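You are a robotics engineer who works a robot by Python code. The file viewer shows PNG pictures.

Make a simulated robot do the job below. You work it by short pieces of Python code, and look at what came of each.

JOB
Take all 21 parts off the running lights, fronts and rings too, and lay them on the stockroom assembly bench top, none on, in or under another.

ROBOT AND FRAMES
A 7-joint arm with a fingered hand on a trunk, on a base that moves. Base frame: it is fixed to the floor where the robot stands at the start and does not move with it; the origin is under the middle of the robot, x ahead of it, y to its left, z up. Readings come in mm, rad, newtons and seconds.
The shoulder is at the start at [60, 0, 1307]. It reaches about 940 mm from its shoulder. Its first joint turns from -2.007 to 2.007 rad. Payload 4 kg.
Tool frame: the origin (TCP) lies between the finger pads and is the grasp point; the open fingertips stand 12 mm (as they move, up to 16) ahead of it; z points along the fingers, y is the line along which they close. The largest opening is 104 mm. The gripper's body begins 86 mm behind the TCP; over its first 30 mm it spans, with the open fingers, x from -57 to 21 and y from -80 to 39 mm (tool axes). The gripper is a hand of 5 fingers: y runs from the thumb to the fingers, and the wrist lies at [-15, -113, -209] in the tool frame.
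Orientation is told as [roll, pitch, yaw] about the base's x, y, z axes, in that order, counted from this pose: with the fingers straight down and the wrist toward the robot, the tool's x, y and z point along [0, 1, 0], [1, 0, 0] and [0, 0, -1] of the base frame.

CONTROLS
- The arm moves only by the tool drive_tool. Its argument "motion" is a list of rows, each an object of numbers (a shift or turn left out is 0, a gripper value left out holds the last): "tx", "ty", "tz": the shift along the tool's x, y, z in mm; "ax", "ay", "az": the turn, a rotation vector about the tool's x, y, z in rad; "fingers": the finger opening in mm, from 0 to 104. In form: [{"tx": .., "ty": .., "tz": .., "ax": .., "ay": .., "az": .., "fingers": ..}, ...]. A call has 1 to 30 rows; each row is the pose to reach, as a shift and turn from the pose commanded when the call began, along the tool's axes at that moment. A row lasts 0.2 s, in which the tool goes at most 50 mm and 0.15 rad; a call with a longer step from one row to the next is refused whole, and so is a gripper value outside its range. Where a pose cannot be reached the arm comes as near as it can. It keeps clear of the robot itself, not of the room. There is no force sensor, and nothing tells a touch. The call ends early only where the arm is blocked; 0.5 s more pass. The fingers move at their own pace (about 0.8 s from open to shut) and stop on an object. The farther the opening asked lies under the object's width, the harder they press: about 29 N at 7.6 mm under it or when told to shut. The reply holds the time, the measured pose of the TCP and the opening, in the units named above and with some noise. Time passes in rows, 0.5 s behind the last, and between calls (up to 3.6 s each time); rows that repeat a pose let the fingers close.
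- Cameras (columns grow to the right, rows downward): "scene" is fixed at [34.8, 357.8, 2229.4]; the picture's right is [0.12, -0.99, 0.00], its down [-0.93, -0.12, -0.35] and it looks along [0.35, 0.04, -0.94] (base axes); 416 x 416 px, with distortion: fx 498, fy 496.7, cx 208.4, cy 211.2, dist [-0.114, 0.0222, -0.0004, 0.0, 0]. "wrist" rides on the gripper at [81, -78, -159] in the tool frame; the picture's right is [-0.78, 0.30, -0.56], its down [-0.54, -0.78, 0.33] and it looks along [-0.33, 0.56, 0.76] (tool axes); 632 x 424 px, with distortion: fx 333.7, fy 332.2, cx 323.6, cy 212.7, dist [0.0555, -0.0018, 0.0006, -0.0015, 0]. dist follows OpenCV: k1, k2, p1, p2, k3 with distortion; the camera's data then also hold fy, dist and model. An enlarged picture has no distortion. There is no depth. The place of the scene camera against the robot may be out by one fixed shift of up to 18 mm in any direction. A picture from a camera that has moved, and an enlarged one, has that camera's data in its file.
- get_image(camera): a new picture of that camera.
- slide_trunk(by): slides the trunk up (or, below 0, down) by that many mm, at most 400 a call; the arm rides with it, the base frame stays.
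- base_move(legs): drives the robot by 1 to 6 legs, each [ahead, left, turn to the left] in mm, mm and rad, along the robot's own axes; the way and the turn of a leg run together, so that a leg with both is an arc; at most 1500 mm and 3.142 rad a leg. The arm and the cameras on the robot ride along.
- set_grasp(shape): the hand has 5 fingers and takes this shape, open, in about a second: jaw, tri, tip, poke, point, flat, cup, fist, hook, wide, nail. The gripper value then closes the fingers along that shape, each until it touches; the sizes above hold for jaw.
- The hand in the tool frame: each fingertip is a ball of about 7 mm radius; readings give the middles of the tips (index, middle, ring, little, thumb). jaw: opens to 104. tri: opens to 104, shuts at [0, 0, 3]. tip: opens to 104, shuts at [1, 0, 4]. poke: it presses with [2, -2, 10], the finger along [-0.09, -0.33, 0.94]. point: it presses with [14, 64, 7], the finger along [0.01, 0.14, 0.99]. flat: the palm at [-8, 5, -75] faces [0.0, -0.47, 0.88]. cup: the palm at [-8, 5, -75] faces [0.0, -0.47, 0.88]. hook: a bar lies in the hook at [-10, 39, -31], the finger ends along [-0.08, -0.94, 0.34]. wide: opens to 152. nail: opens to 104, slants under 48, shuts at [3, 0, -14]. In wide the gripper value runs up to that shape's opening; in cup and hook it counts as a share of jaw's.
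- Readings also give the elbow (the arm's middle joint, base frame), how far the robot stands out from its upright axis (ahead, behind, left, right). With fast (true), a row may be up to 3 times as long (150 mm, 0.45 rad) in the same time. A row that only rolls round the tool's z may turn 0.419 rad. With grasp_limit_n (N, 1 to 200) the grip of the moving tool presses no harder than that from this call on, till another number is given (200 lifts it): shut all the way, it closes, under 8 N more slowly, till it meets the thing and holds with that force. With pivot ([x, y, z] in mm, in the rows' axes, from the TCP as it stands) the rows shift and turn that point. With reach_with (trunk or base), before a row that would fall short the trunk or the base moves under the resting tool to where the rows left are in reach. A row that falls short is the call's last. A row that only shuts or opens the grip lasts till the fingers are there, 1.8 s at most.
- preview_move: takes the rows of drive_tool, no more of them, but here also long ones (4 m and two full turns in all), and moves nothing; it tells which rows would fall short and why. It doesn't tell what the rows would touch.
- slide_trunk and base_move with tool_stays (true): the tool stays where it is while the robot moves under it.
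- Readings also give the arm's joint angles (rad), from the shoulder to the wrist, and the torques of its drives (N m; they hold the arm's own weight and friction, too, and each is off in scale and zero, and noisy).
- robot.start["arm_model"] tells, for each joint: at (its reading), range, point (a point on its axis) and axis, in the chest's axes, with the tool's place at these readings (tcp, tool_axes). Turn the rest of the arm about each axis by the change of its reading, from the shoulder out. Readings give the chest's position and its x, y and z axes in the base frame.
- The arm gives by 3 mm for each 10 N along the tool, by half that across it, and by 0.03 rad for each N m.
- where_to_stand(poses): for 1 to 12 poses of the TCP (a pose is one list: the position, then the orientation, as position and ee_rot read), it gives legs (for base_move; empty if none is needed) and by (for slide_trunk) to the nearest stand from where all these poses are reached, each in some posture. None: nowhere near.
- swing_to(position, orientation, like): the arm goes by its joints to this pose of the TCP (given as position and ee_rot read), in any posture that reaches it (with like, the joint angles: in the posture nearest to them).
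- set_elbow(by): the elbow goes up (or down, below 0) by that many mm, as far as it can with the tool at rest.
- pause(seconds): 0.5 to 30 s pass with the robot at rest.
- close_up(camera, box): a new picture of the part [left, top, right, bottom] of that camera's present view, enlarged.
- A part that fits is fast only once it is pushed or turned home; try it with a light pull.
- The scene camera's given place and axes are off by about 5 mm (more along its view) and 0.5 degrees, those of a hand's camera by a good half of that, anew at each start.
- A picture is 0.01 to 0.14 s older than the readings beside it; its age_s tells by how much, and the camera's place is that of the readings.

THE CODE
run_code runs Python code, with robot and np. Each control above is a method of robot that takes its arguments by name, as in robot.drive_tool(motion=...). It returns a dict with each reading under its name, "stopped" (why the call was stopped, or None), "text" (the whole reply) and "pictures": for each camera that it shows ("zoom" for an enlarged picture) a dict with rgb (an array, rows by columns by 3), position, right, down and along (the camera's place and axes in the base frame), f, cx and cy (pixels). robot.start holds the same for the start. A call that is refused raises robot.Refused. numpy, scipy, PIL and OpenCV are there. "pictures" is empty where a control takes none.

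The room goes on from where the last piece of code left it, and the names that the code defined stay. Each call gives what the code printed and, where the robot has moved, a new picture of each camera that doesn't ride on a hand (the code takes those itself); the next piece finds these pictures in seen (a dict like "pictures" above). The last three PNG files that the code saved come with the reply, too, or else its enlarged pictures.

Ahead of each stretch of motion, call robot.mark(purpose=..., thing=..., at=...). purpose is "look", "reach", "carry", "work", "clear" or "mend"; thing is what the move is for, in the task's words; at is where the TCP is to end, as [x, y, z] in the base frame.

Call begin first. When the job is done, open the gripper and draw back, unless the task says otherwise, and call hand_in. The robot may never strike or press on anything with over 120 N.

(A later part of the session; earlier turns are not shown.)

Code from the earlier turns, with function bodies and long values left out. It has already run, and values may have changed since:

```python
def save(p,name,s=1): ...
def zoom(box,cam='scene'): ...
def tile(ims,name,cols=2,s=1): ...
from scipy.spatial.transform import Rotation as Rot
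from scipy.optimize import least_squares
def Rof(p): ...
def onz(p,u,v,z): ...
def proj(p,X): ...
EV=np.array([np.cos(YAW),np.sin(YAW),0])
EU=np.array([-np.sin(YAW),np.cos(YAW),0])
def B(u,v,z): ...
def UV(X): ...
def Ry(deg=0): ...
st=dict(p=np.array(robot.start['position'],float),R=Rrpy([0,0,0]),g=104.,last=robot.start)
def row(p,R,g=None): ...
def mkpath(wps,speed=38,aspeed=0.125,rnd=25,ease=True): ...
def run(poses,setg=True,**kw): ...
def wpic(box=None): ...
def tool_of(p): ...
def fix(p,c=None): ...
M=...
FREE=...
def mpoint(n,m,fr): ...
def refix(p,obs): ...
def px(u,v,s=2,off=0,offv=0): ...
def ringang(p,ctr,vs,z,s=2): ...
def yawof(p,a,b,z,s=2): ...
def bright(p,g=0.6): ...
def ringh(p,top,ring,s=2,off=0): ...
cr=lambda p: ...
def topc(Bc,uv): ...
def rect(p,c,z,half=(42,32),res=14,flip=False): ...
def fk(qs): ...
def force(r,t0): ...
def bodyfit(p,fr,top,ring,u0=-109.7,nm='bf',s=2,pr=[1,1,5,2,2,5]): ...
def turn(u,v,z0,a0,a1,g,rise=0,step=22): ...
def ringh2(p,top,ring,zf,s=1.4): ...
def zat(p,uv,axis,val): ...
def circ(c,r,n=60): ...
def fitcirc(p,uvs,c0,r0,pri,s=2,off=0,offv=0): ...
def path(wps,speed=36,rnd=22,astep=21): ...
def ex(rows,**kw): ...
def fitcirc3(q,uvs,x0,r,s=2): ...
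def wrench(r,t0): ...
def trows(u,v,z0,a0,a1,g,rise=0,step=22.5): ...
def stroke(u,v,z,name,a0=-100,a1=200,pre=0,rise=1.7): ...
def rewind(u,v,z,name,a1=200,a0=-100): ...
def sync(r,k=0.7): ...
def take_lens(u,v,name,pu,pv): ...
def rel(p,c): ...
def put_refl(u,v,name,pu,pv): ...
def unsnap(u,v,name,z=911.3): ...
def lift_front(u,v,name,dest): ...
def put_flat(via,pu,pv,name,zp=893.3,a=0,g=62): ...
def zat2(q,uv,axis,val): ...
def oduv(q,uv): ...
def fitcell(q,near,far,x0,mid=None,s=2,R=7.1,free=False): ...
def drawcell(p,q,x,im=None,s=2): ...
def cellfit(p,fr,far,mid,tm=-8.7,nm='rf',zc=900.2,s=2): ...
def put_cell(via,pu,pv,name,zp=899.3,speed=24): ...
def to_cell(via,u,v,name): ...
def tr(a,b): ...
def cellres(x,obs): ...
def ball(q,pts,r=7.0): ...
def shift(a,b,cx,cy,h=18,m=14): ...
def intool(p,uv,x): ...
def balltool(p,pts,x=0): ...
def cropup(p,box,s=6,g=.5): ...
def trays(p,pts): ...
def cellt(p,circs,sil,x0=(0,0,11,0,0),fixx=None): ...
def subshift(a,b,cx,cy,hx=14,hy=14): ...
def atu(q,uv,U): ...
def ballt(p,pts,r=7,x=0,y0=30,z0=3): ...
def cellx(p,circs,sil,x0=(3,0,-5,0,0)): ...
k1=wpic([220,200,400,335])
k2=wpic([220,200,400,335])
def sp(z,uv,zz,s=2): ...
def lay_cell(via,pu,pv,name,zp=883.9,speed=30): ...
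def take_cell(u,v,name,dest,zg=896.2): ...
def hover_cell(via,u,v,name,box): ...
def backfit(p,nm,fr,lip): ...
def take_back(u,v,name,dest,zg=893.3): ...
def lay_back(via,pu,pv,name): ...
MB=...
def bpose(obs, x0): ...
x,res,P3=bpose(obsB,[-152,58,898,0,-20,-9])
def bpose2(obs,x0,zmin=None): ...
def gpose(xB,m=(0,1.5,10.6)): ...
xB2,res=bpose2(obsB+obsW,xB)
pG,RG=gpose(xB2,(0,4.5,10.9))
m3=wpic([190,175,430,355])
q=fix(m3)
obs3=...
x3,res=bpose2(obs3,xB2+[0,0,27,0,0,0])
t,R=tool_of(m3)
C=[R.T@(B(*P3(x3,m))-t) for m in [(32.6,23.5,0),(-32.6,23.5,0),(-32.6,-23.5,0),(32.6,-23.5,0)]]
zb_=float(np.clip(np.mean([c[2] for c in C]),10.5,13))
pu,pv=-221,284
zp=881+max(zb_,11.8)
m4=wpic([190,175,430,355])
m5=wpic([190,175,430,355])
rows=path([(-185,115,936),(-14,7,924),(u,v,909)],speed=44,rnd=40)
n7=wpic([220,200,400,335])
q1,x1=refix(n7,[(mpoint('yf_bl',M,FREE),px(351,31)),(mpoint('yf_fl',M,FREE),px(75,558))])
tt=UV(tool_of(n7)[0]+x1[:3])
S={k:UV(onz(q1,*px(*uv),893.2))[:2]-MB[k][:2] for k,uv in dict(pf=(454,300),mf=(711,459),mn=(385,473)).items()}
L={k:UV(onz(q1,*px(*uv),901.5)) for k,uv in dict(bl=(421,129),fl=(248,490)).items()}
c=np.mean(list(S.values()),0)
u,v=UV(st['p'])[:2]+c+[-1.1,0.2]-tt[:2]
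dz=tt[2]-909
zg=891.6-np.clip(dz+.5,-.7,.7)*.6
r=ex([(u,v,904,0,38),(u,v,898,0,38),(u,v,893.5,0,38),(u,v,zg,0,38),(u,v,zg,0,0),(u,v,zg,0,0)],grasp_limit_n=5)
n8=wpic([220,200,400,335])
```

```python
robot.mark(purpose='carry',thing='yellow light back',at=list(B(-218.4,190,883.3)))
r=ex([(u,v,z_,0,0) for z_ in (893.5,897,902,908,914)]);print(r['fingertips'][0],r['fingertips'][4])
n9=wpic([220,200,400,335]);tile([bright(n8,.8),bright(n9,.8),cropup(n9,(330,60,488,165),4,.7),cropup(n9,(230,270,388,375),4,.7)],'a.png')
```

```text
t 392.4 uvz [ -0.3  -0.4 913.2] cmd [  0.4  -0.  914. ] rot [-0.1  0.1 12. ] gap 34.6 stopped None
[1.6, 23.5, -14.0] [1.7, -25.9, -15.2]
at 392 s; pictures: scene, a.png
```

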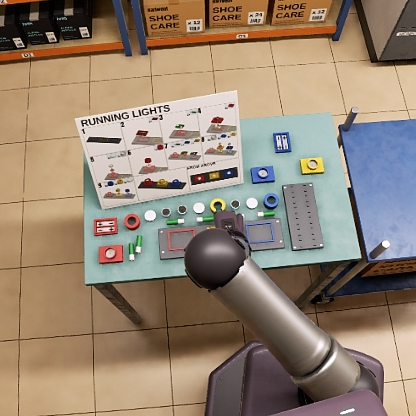

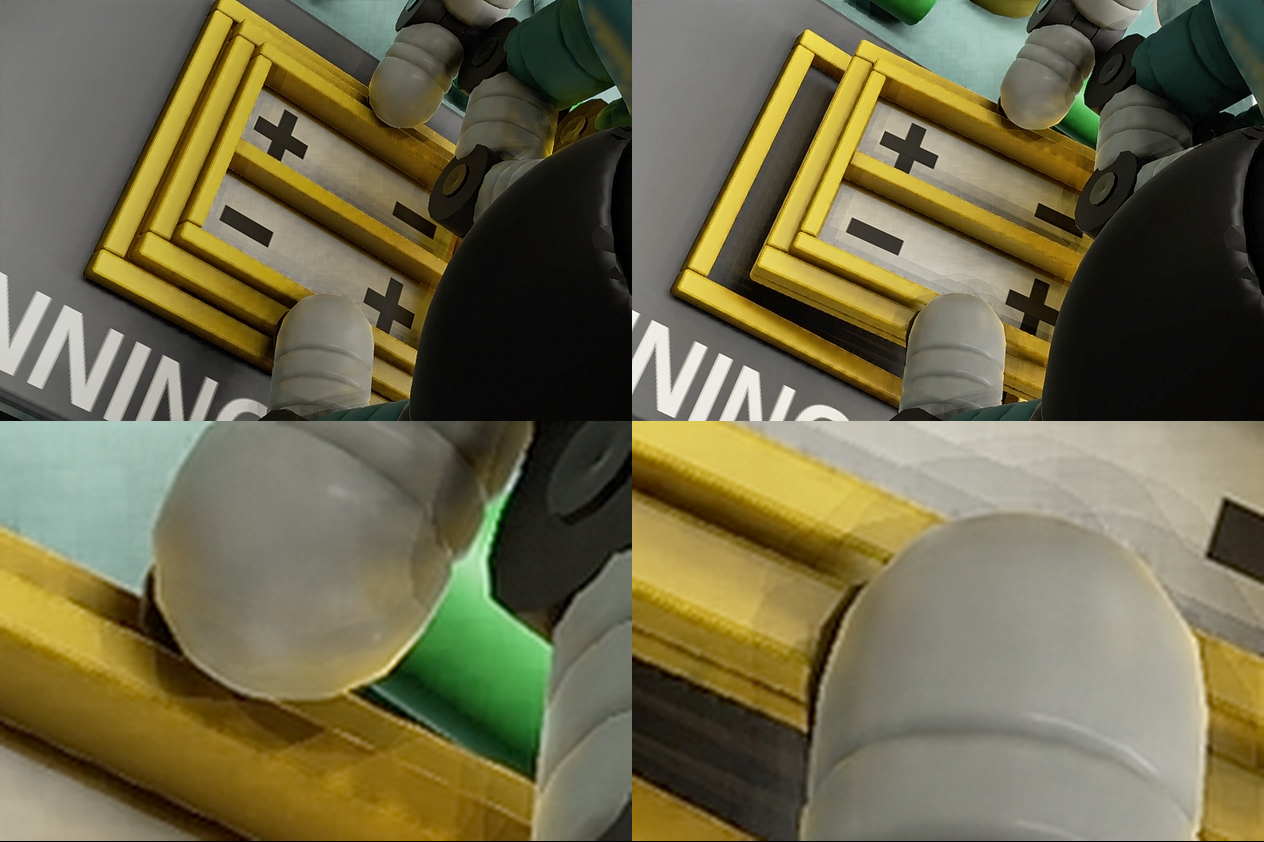

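```python
save(bright(n9,.8),'a.png',2);save(bright(k2,.7),'b.png',2)
n10=wpic([220,200,400,335]);print({n:subshift(n9,n10,*c,12,12) for n,c in dict(p=(276,149),m=(242,236)).items()})
```

```text
{'p': (np.float64(-0.2), np.float64(-0.2)), 'm': (np.float64(-7.7), np.float64(-3.5))}
at 392 s; pictures: a.png, b.png
```

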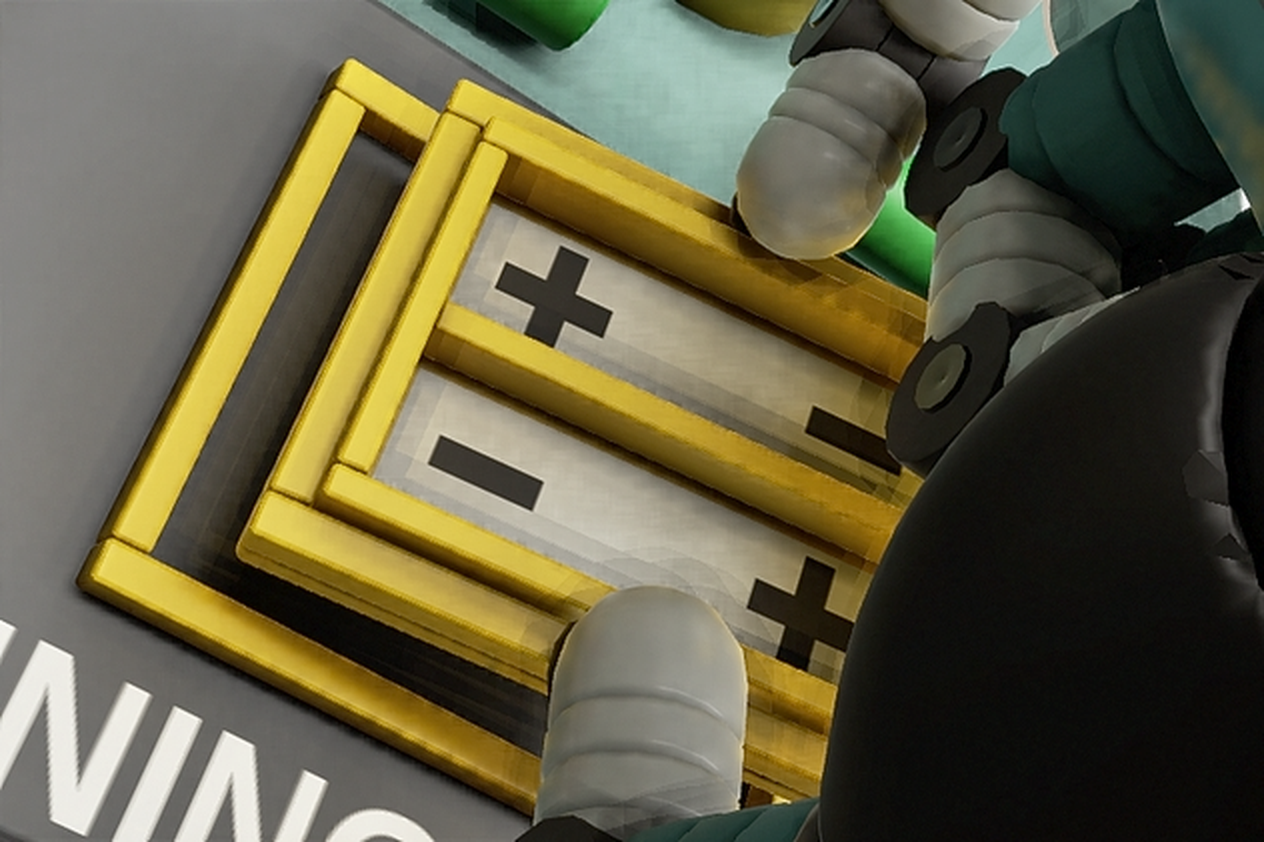

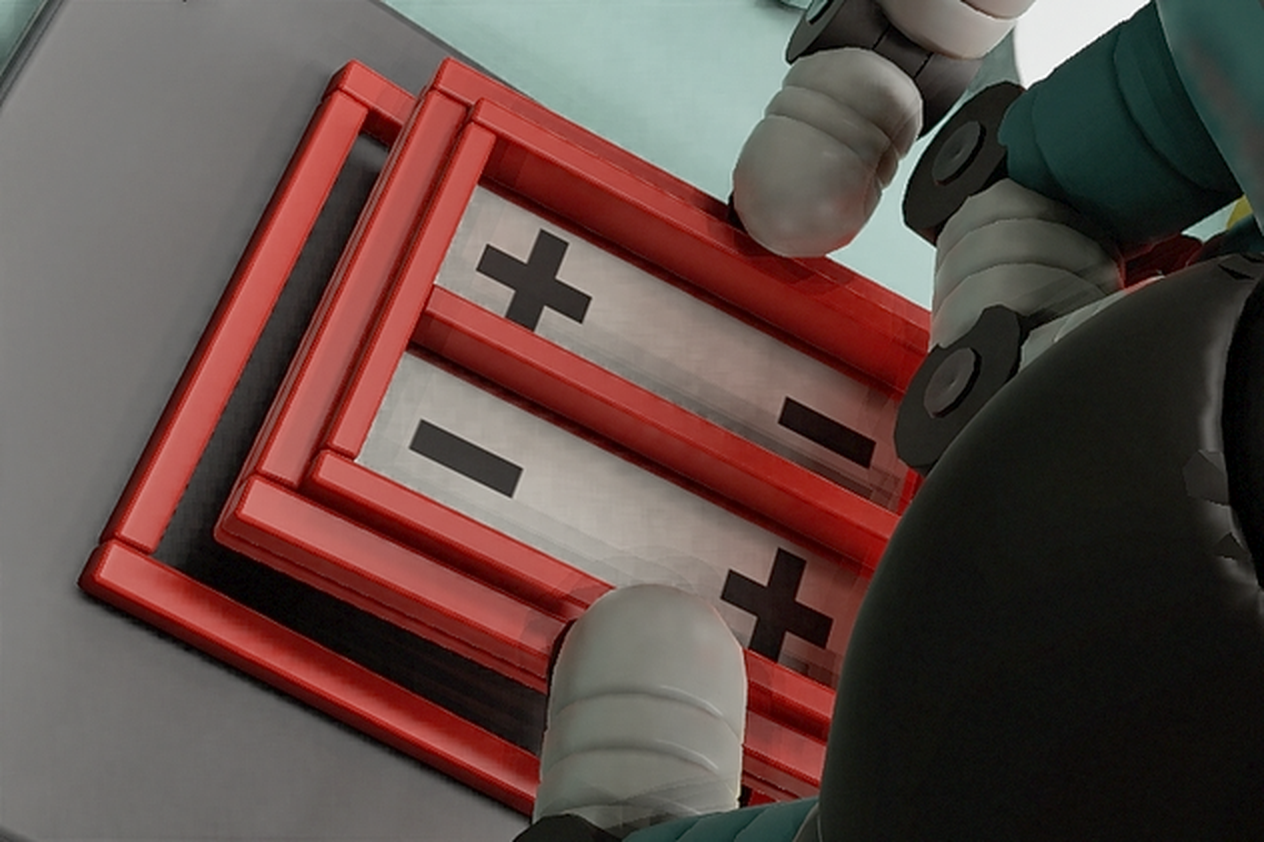

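```python
def toolpose(p,picks,x0):
    q=fix(p);x_,res=bpose2([(q,k,uv) for k,uv in picks.items()],x0);t,R=tool_of(p)
    print(x_[3:].round(1),'rms',res.std().round(2),'centre',(R.T@(B(*P3(x_,(0,0,11)))-t)).round(1),'lip edges',[(R.T@(B(*P3(x_,(0,s_*19.5,11)))-t)).round(1) for s_ in (1,-1)])
toolpose(n9,dict(pf=(554,299),mn=(486,472),pn=(804,614),ebl=(461,79),lbl=(492,117),lfl=(322,488),efl=(248,525)),[0,0,911,0,0,0])
toolpose(k2,dict(pf=(534,282),mn=(466,458),pn=(777,607),mf=(827,432),ebl=(447,58),lbl=(481,99),lfl=(309,474),efl=(232,512)),[110,0,910,0,0,0])
```

```text
[-15.1  -0.3  -0.3] rms 0.9 centre [ 0.4  0.3 -8.3] lip edges [array([ 0.3, 19.8, -8.4]), array([  0.5, -19.2,  -8.2])]
[-9.8 -0.2  0.2] rms 1.01 centre [ 2.1  0.2 -8.1] lip edges [array([ 2.2, 19.7, -8.2]), array([  2. , -19.3,  -8. ])]
at 392 s; pictures: none, as the robot has not moved
```

```python
u2,v2=u+8,v+11
robot.mark(purpose='mend',thing='yellow light back',at=list(B(u2,v2,896.3)))
r=ex([(u+2,v+3,913,0,0),(u2-1,v2-1,909,0,0),(u2,v2,904,0,0),(u2,v2,900,0,0),(u2,v2,897.6,0,0),(u2,v2,896.5,0,0)])
o1=wpic([220,200,400,335])
r=ex([(u2,v2,896.8,0,48)]);print(r['fingertips'][0],r['fingertips'][4])
o2=wpic([220,200,400,335]);save(bright(o1,.8),'a.png');save(bright(o2,.8),'b.png',2)
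```

```text
t 394.2 uvz [  9.9  14.1 900.3] cmd [  8.4  11.  896.5] rot [ 0.1 -0.3 11.9] gap 16.7 stopped None
t 395.3 uvz [  8.3  12.  896.7] cmd [  8.4  11.  896.8] rot [-0.2  0.1 12. ] gap 48.8 stopped None
[1.2, 32.2, -13.1] [1.4, -31.7, -13.9]
at 395 s; pictures: scene, a.png, b.png
```

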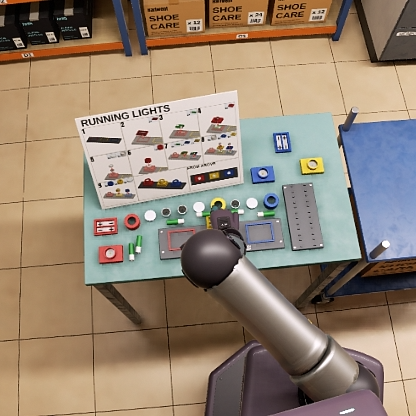

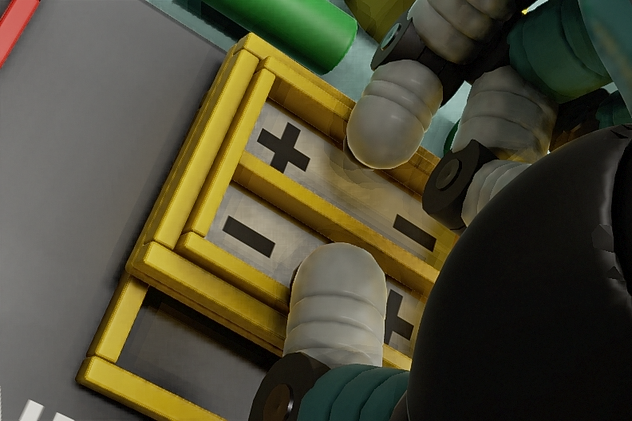

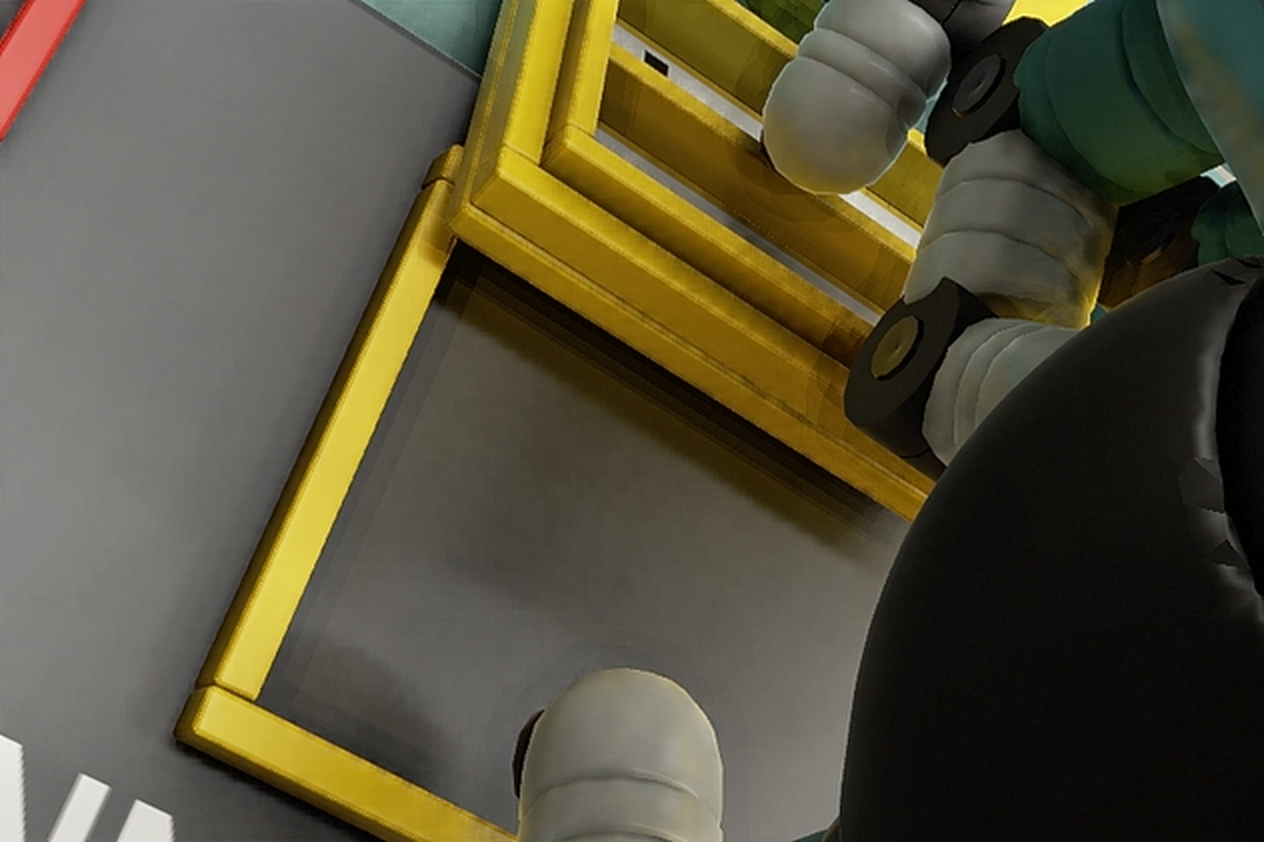

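```python
o3=wpic([250,130,430,265]);w=wpic();z=zoom([185,180,265,260]);save(bright(o3,.7),'a.png',2);save(w,'b.png',2);save(z,'c.png',2)
```

```text
at 395 s; pictures: a.png, b.png, c.png
```

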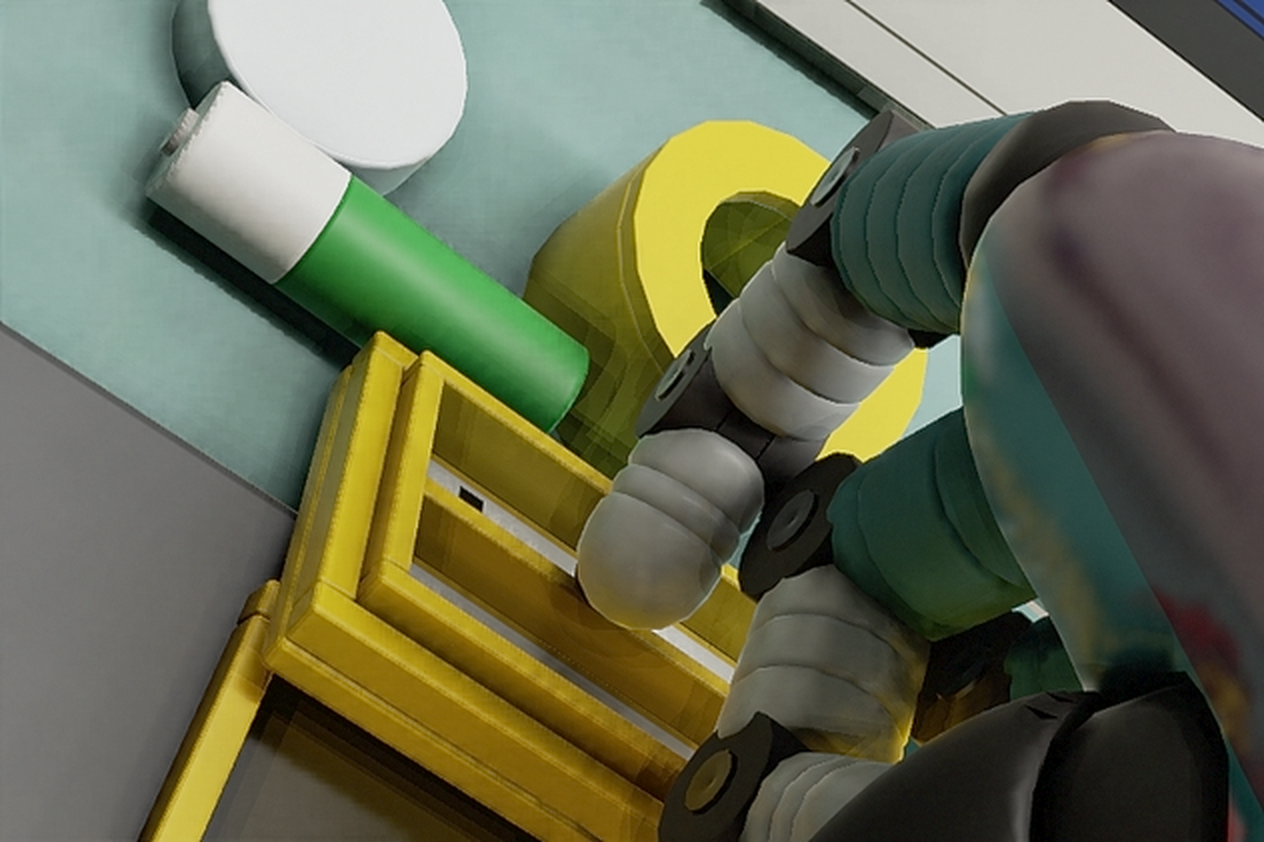

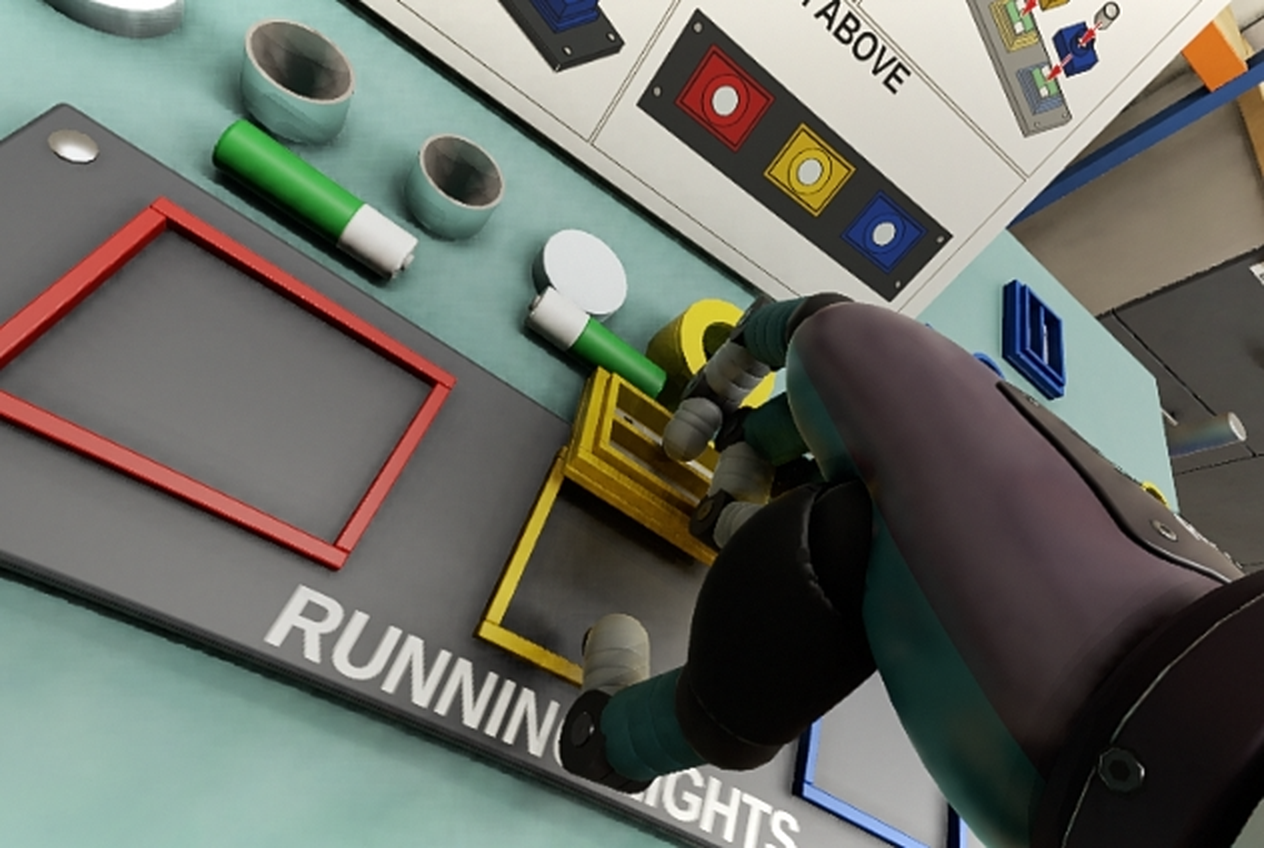

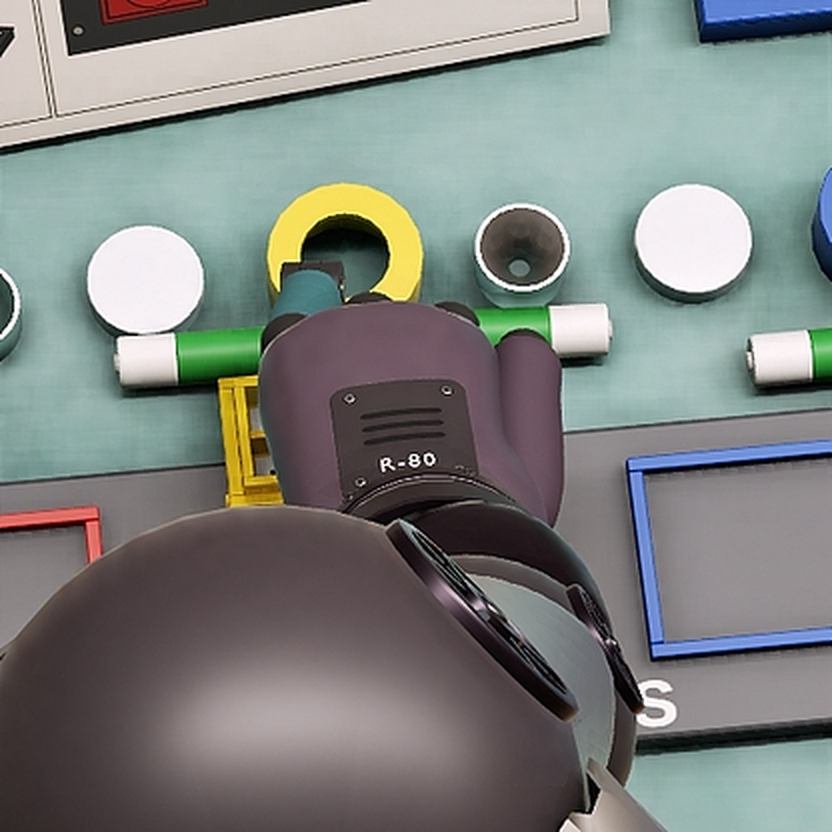

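```python
MB.update(bfl=(32.6,-23.5,0),bbl=(32.6,23.5,0),dl=(26,-1.3,10))
q1,x1=refix(o2,[(mpoint('yf_fl',M,FREE),px(176,737)),(mpoint('yf_bl',M,FREE),px(456,145))]);print(UV(tool_of(o2)[0]+x1[:3]),x1)
q3=fix(o3);q3['position']=q1['position'];Rn=Rot.from_rotvec(x1[3:]/1000).as_matrix()@Rof(q3);q3['right'],q3['down'],q3['along']=Rn
qz,_=refix(z,[(mpoint('bf_bl',M,FREE),px(627,459)),(mpoint('bf_fl',M,FREE),px(651,655)),(mpoint('rf_br',M,FREE),px(99,507))])
obsY=[(q3,k,uv) for k,uv in dict(ebl=(380,331),lbl=(425,350),lfl=(383,566),efl=(318,593),bfl=(264,665),dl=(423,490)).items()]+[(q1,k,uv) for k,uv in dict(lfl=(566,130),efl=(499,158),bfl=(449,227)).items()]+[(qz,'ebl',(219,379))]
xY,res=bpose2(obsY,[0,42,888,0,20,0]);print(xY.round(1),res.round(1))
def lineres(x_):
    out=list(np.concatenate([proj(q,B(*P3(x_,MB[k])))[0]-px(*uv) for q,k,uv in obsY]))
    for q,m,uv in [(q1,(-23.5,0),(912,520)),(q1,(-23.5,0),(700,385)),(q3,(23.5,7.8),(610,478))]:
        if m[0]>0: continue
        a,b=[proj(q,B(*P3(x_,(s_,)+m)))[0] for s_ in (30,-30)];d=(b-a)/np.linalg.norm(b-a);e=px(*uv)-a;out.append(d[0]*e[1]-d[1]*e[0])
    return np.array(out)
s=least_squares(lineres,xY);xY=s.x;print(xY.round(1),s.fun.round(1))
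for m in [(32.6,23.5,0),(-32.6,23.5,0),(-32.6,-23.5,0),(32.6,-23.5,0),(0,-1.3,10),(0,0,7.8)]: print(m,P3(xY,m).round(1))
print('cells',sp(z,(118,365),888),sp(z,(177,360),888),sp(z,(608,328),888),'lens',sp(z,(146,280),891),'ring',sp(z,(346,252),902),'refl',sp(z,(522,247),899))
```

```text
[  7.3  12.6 895.2] [ 0.8 -0.1 -1.1 -0.4  0.9  1.4]
[  5.   35.2 898.7  -3.5  26.2  -2.6] [ 0.7  1.9 -0.1  0.2 -1.3  1.  -0.6  2.4  0.9 -3.5  0.4 -4.  -0.5  1.2  1.   2.2  0.5 -2.  -0.9  3.3  0. ]
[  5.4  34.4 898.4  -1.6  26.3  -2.6] [ 0.7  1.6  0.1  0.6 -0.8  1.7 -0.3  2.4 -0.2 -4.1  0.3 -3.2  0.   1.9  1.3  2.1 -0.7 -2.7 -1.2  3.6  0.4  0.8]
(32.6, 23.5, 0) [ 37.1  56.5 887.1]
(-32.6, 23.5, 0) [-28.1  54.3 888.8]
(-32.6, -23.5, 0) [-26.2  12.2 909.6]
(32.6, -23.5, 0) [ 39.   14.4 908. ]
(0, -1.3, 10) [  5.6  37.6 907.9]
(0, 0, 7.8) [  5.5  37.8 905.4]
cells [ 63.5  71.  888. ] [ 47.1  70.9 888. ] [-72.5  68.9 888. ] lens [ 53.6  94.1 891. ] ring [ -1.8  92.9 902. ] refl [-50.5  90.9 899. ]
at 395 s; pictures: none, as the robot has not moved
```

```python
s=least_squares(lambda x_:np.r_[lineres(x_),[3*(P3(x_,(a_,23.5,0))[2]-881.2) for a_ in (30,-30)]],xY);xY=s.x;print(xY.round(1),s.fun.round(1))
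pG,RG=gpose(xY,(0,1.5,10.3));print(UV(pG))
pv_=robot.preview_move(motion=[row(B(u2,v2,935),Ry(0),None),row(pG-RG[:,2]*42,RG,None),row(pG,RG,None)])['text'];print(pv_)
assert 'every row is in reach' in pv_
robot.mark(purpose='mend',thing='yellow light back',at=list(pG))
r=ex([(u2,v2-.5,901,0,48),(u2,v2,913,0,48),(u2-1,v2+6,930,3,48),(u2-2,v2+14,942,10,48)])
r=robot.set_grasp(shape='tri');st['g']=r['finger_gap']
rows=mkpath([(pG-RG[:,2]*42,RG,78),(pG-RG[:,2]*24,RG,78)],speed=36,aspeed=.25)
r=run([(p,R,78) for p,R,g in rows],fast=True);print(r['fingertips'])
o4=wpic([190,175,430,355]);z=zoom([195,190,250,245]);save(bright(o4,.8),'a.png',2);save(z,'b.png',2)
```

```text
[  3.7  38.5 891.5   0.   25.2  -1.6] [-0.   1.7 -1.3  1.3 -1.6  2.8  0.2  2.8  0.8 -5.9 -1.4 -2.6 -0.7  3.   1.9  2.6  0.4 -4.5  0.9 -0.2 -0.2  1.4  1.   1. ]
[  3.6  44.3 900.2]
every row is in reach
fingertips at the last pose, as now bent (base frame): [[506.0, 421.0, 913.0], [535.0, 390.0, 939.0], [554.0, 390.0, 939.0], [567.0, 392.0, 940.0], [518.0, 358.0, 913.0]]
t 396.7 uvz [  6.1  24.6 940.9] cmd [  6.4  25.  942. ] rot [-0.3  0.2 22.1] gap 48.8 stopped None
t 400.2 uvz [  4.1  53.8 921.3] cmd [  3.3  54.5 921.9] rot [ 25.3   0.  100.3] gap 77.6 stopped None
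[[9.4, 46.2, 3.8], [-8.3, 45.8, 3.9], [-25.2, -6.5, -55.0], [-35.6, -7.7, -61.9], [-0.3, -46.8, 2.6]]
at 400 s; pictures: scene, a.png, b.png
```

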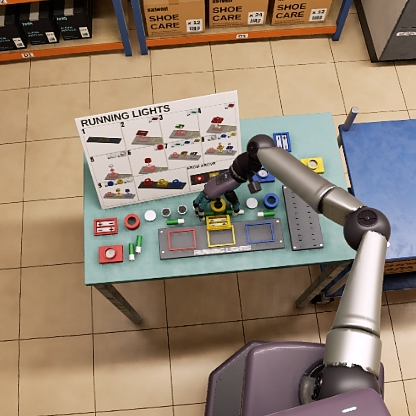

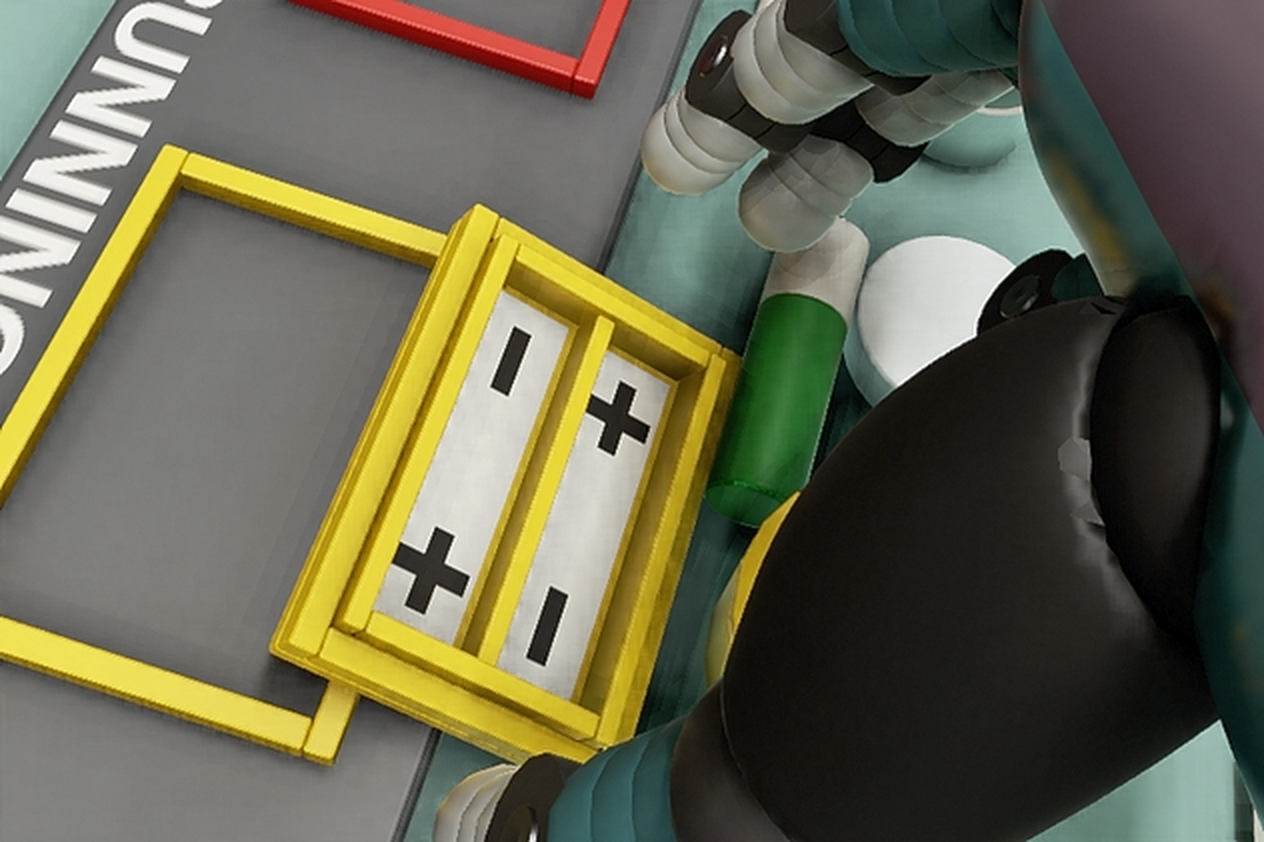

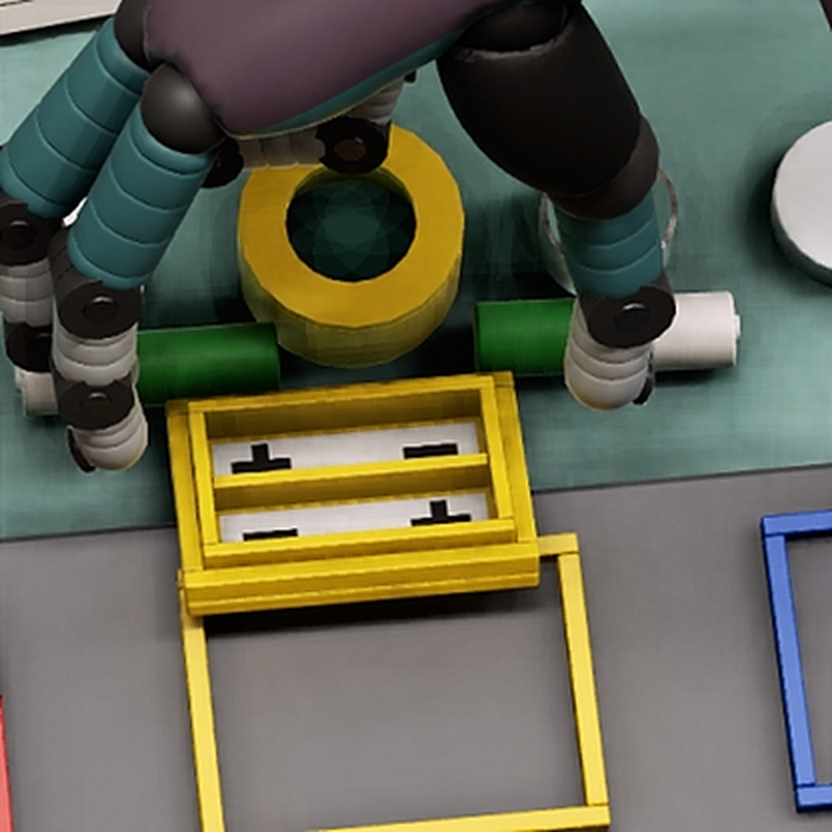

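```python
q1,x1=refix(o4,[(mpoint('yf_fl',M,FREE),px(166,146)),(mpoint('yf_br',M,FREE),px(333,765)),(mpoint('rf_br',M,FREE),px(594,96))]);tt=tool_of(o4)[0]+x1[:3];print(UV(tt),UV(st['p']),x1)
qz,xz=refix(z,[(mpoint('yf_br',M,FREE),px(577,534)),(mpoint('bf_bl',M,FREE),px(762,517)),(mpoint('yf_fr',M,FREE),px(609,820))]);print(xz)
obsY=[(q1,k,uv) for k,uv in dict(mn=(511,361),pf=(618,417),pn=(431,570),mf=(547,626),efl=(478,204),lfl=(502,233),lbl=(726,357),lfr=(343,620),efr=(288,646)).items()]+[(qz,k,uv) for k,uv in dict(ebl=(167,401),ebr=(512,372),lbl=(187,402),lbr=(494,376),lfl=(204,556),lfr=(513,531),efl=(186,588),efr=(537,556),bfl=(188,615)).items()]
xY,res=bpose2(obsY,xY);print(xY.round(1),res.round(1))
pG,RG=gpose(xY,(0,2,10.3));print(UV(pG))
for nm,tp in dict(index=(8.6,38.5,3.5),indnail=(8.6,42.5,12.5),mid=(-9.2,38.5,3.6),midnail=(-9.2,42.5,12.5),thumb=(.6,-39,2.8),thnail=(0,-43,12),ringk=(-33,15,-28)).items(): print(nm,UV(pG+RG@np.array(tp)).round(1))
```

```text
[  2.6  54.  922.1] [  3.3  54.5 921.9] [-0.   0.4  1.2 -1.3 -1.1 -0.4]
[-0.  -0.   0.   0.   0.1  0.3]
[  4.1  38.7 892.5  -0.1  22.7  -0.2] [-0.8  0.  -1.   0.7 -1.6  0.5 -0.8  0.7 -0.2  0.5  0.3 -0.8  0.6  0.9 -1.5  1.9  0.6 -1.7 -0.8 -0.8 -1.9 -1.3 -0.8 -0.1 -1.3 -0.4 -0.8  0.5  0.7 -0.8 -0.2
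 -0.9 -0.4 -0.3 -0.4 -0.6  0. ]
[  4.1  44.5 901.2]
index [ 42.6  35.4 901.3]
indnail [ 46.6  31.9 893. ]
mid [ 42.5  51.7 894.3]
midnail [ 46.5  48.3 886.1]
thumb [-34.9  42.8 898.9]
thnail [-38.9  39.8 890.2]
ringk [ 19.   85.8 914.3]
at 400 s; pictures: none, as the robot has not moved
```

```python
pG=pG+0.7*EU+0.5*EV-[0,0,.4]
r=run([(pG-RG[:,2]*15,RG,75),(pG-RG[:,2]*6,RG,75),(pG-RG[:,2]*1.5,RG,75),(pG,RG,75),(pG,RG,0),(pG,RG,0)],grasp_limit_n=5);print(r['fingertips'])
o5=wpic([190,175,430,355])
if 58<r['finger_gap']<67:
    robot.mark(purpose='carry',thing='yellow light back',at=list(B(-153,268,892.8)))
    r=run([(pG+[0,0,h]-EV*min(h,9)*.15,RG,0) for h in (3,9,18,27)]);print(r['fingertips'])
o6=wpic([190,175,430,355]);tile([bright(o5,.8),bright(o6,.8)],'a.png');z=zoom([195,185,250,240]);save(z,'b.png',2)
```

```text
t 402.7 uvz [  4.5  44.5 900.9] cmd [  4.8  45.  900.8] rot [ 22.7   0.4 101.9] gap 62.2 stopped None
[[7.9, 38.0, 3.7], [-8.3, 38.2, 4.6], [-25.2, -6.5, -59.9], [-36.5, -8.7, -65.6], [-0.5, -38.9, 2.1]]
t 404.0 uvz [  5.3  44.4 926.6] cmd [  4.8  43.7 927.8] rot [ 22.7   0.4 101.9] gap 62.2 stopped None
[[8.8, 37.8, 3.9], [-8.3, 38.2, 4.6], [-25.5, -5.2, -63.9], [-36.8, -5.7, -69.1], [-0.5, -38.9, 2.1]]
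at 404 s; pictures: scene, a.png, b.png
```

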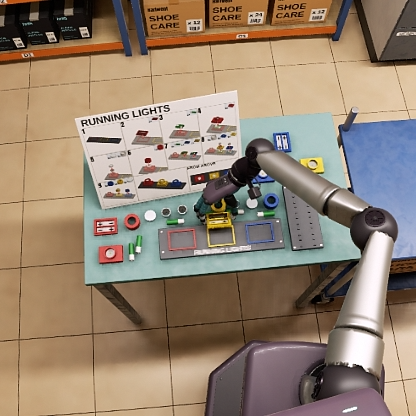

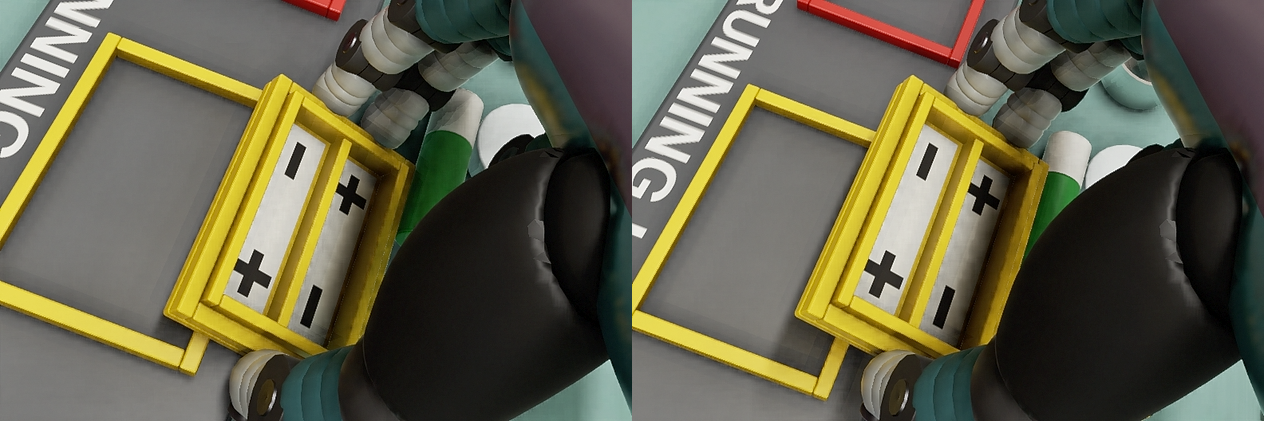

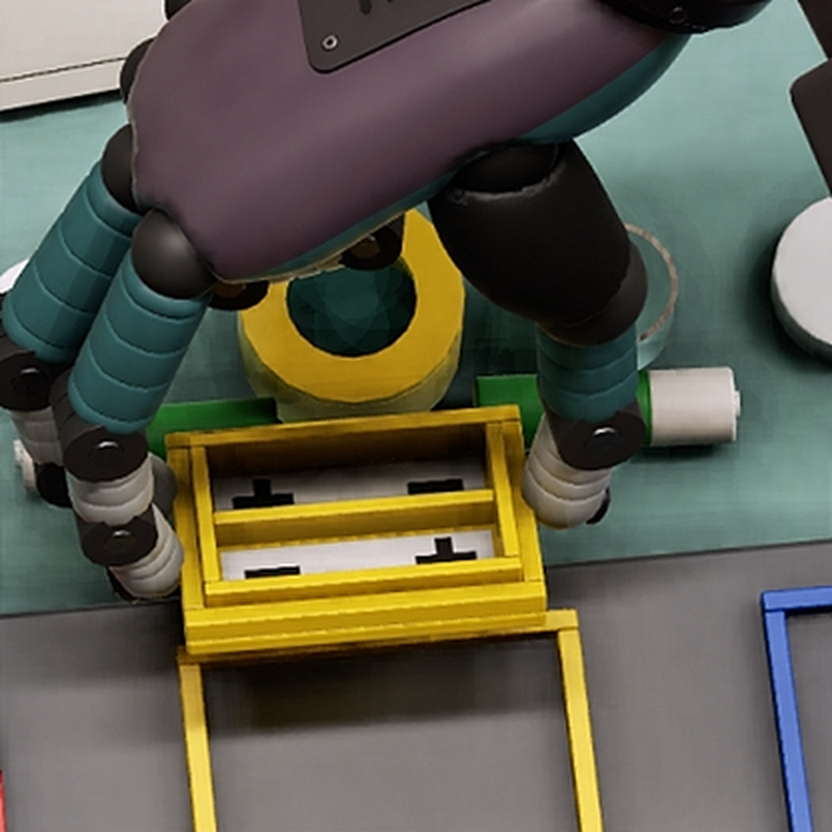

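```python
pu,pv=-154,268;zp=892.7
mixR=lambda A,B_,w:Rot.from_matrix(np.array([A,B_])).mean([1-w,w]).as_matrix()
rows=mkpath([(B(-45,50,935),mixR(RG,Ry(60),.5),0),(B(-150,95,935),Ry(32),0),(B(-174,190,933),Ry(0),0),(B(pu-2,pv-6,922),Ry(0),0),(B(pu,pv,zp+6),Ry(0),0)],speed=40,aspeed=.22,rnd=30)
# clearance of the hand's box to the sheet
a0,a1=B(-84,158,881),B(334,118,881);e=(a1-a0)/np.linalg.norm(a1-a0);n_=np.cross(e,[0,0,1.]);n_*=np.sign(n_@EV);up=np.array([0,0,1.])*np.cos(np.pi/6)+n_*np.sin(np.pi/6)
def dsheet(X):
    s_=np.clip((X-a0)@e,0,420);t_=np.clip((X-a0)@up,0,302);return np.linalg.norm(X-a0-s_*e-t_*up)
pts=[np.array([x_,y_,z_]) for x_ in (-58,24) for y_ in (-68,0,65) for z_ in (10,-45,-129)]+[np.array([81,-78,-159]),np.array([-15,-113,-209])]
dm=[min(dsheet(p+R_@k) for k in pts) for p,R_,g in rows];print(np.round(dm),len(rows))
assert min(dm)>15
robot.mark(purpose='carry',thing='yellow light back',at=list(B(pu,pv,zp)))
r=run([(p,R_,0) for p,R_,g in rows]+[(B(pu,pv,zp+2.2),Ry(0),0),(B(pu,pv,zp),Ry(0),0)],fast=True);st['a']=0
o7=wpic([190,175,430,355])
if 58<r['finger_gap']<67:
    robot.mark(purpose='clear',thing='yellow light back',at=list(B(pu,pv,935)))
    r=ex([(pu,pv,zp+.3,0,70),(pu,pv,zp+2,0,76)])
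o8=wpic([190,175,430,355]);tile([bright(o7,.8),bright(o8,.8)],'a.png');z=zoom([165,185,285,245]);save(z,'b.png',3)
```

```text
[47. 40. 28. 18. 48. 32. 38. 63. 66. 54. 51. 50.] 12
t 407.2 uvz [-153.7  268.5  892.7] cmd [-154.   268.   892.7] rot [-0.1  0.3 12.1] gap 62.1 stopped None
t 408.6 uvz [-153.5  266.8  893.6] cmd [-154.   268.   894.7] rot [-0.1  0.2 12. ] gap 76.6 stopped None
at 409 s; pictures: scene, a.png, b.png
```

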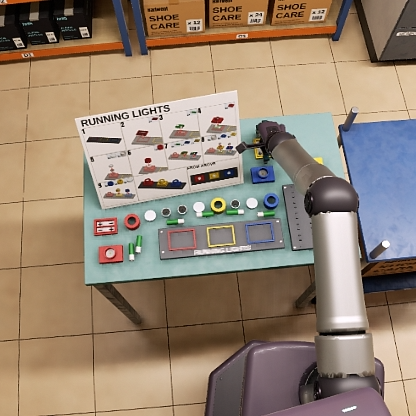

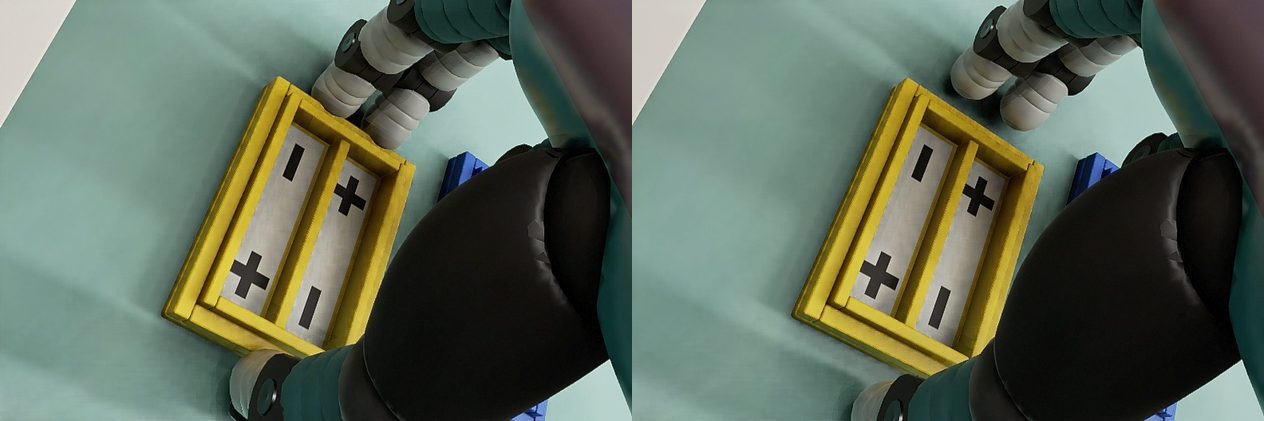

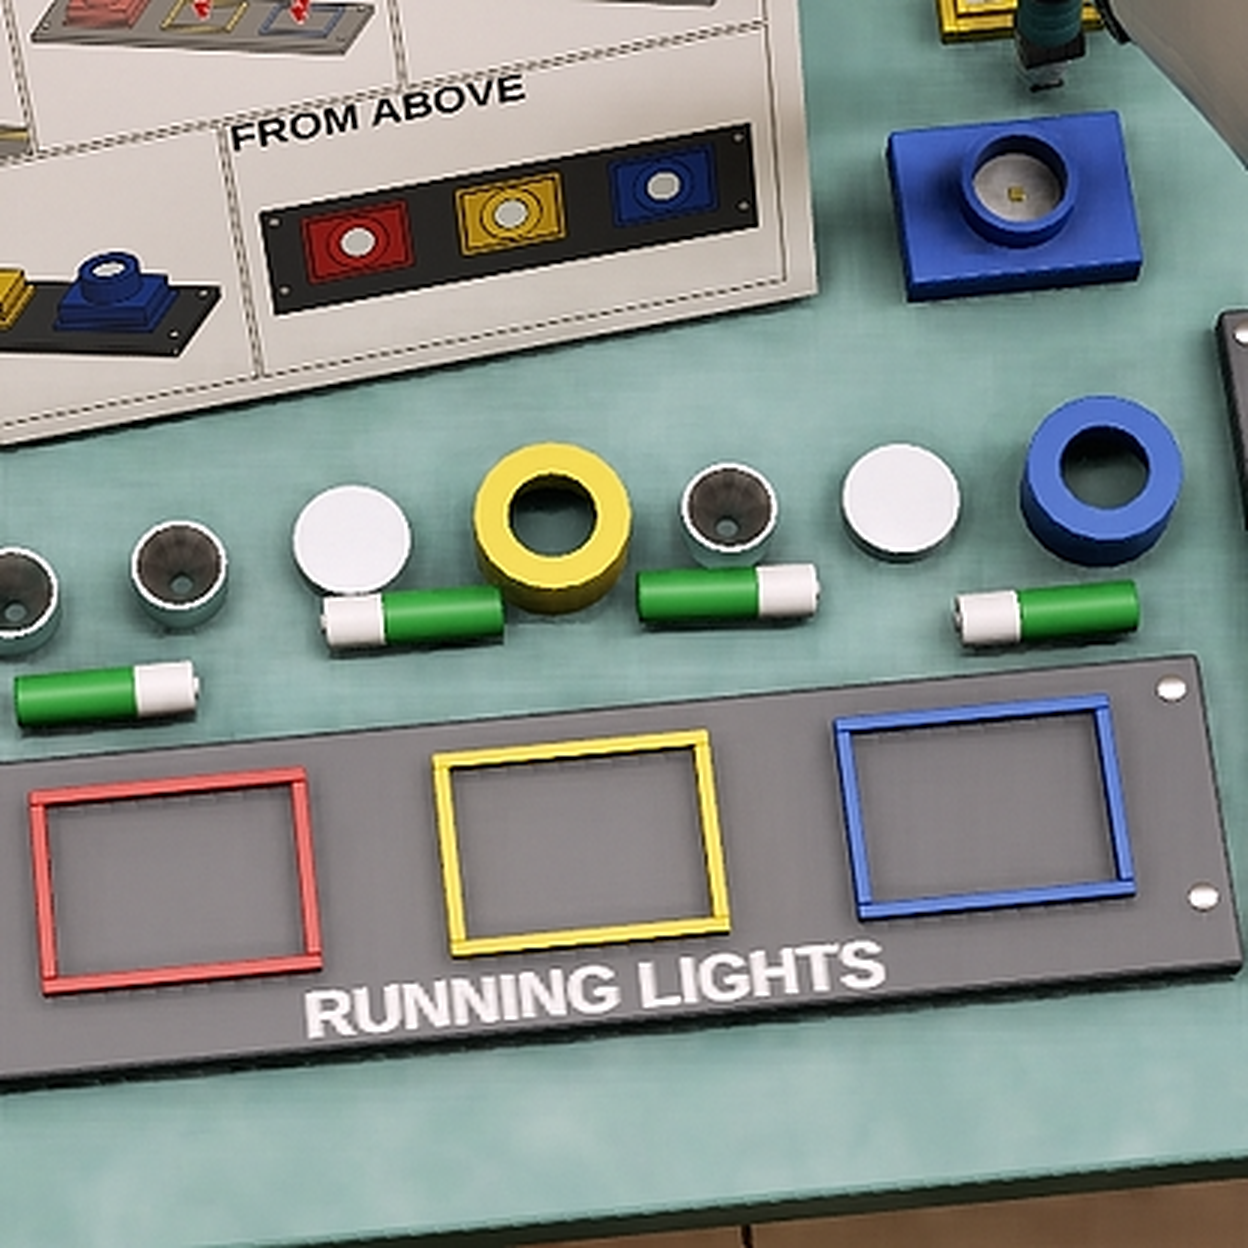

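```python
za=zoom([190,195,230,225]);zb2=zoom([218,192,258,222]);save(za,'a.png',2);save(zb2,'b.png',2)
```

```text
at 409 s; pictures: a.png, b.png
```

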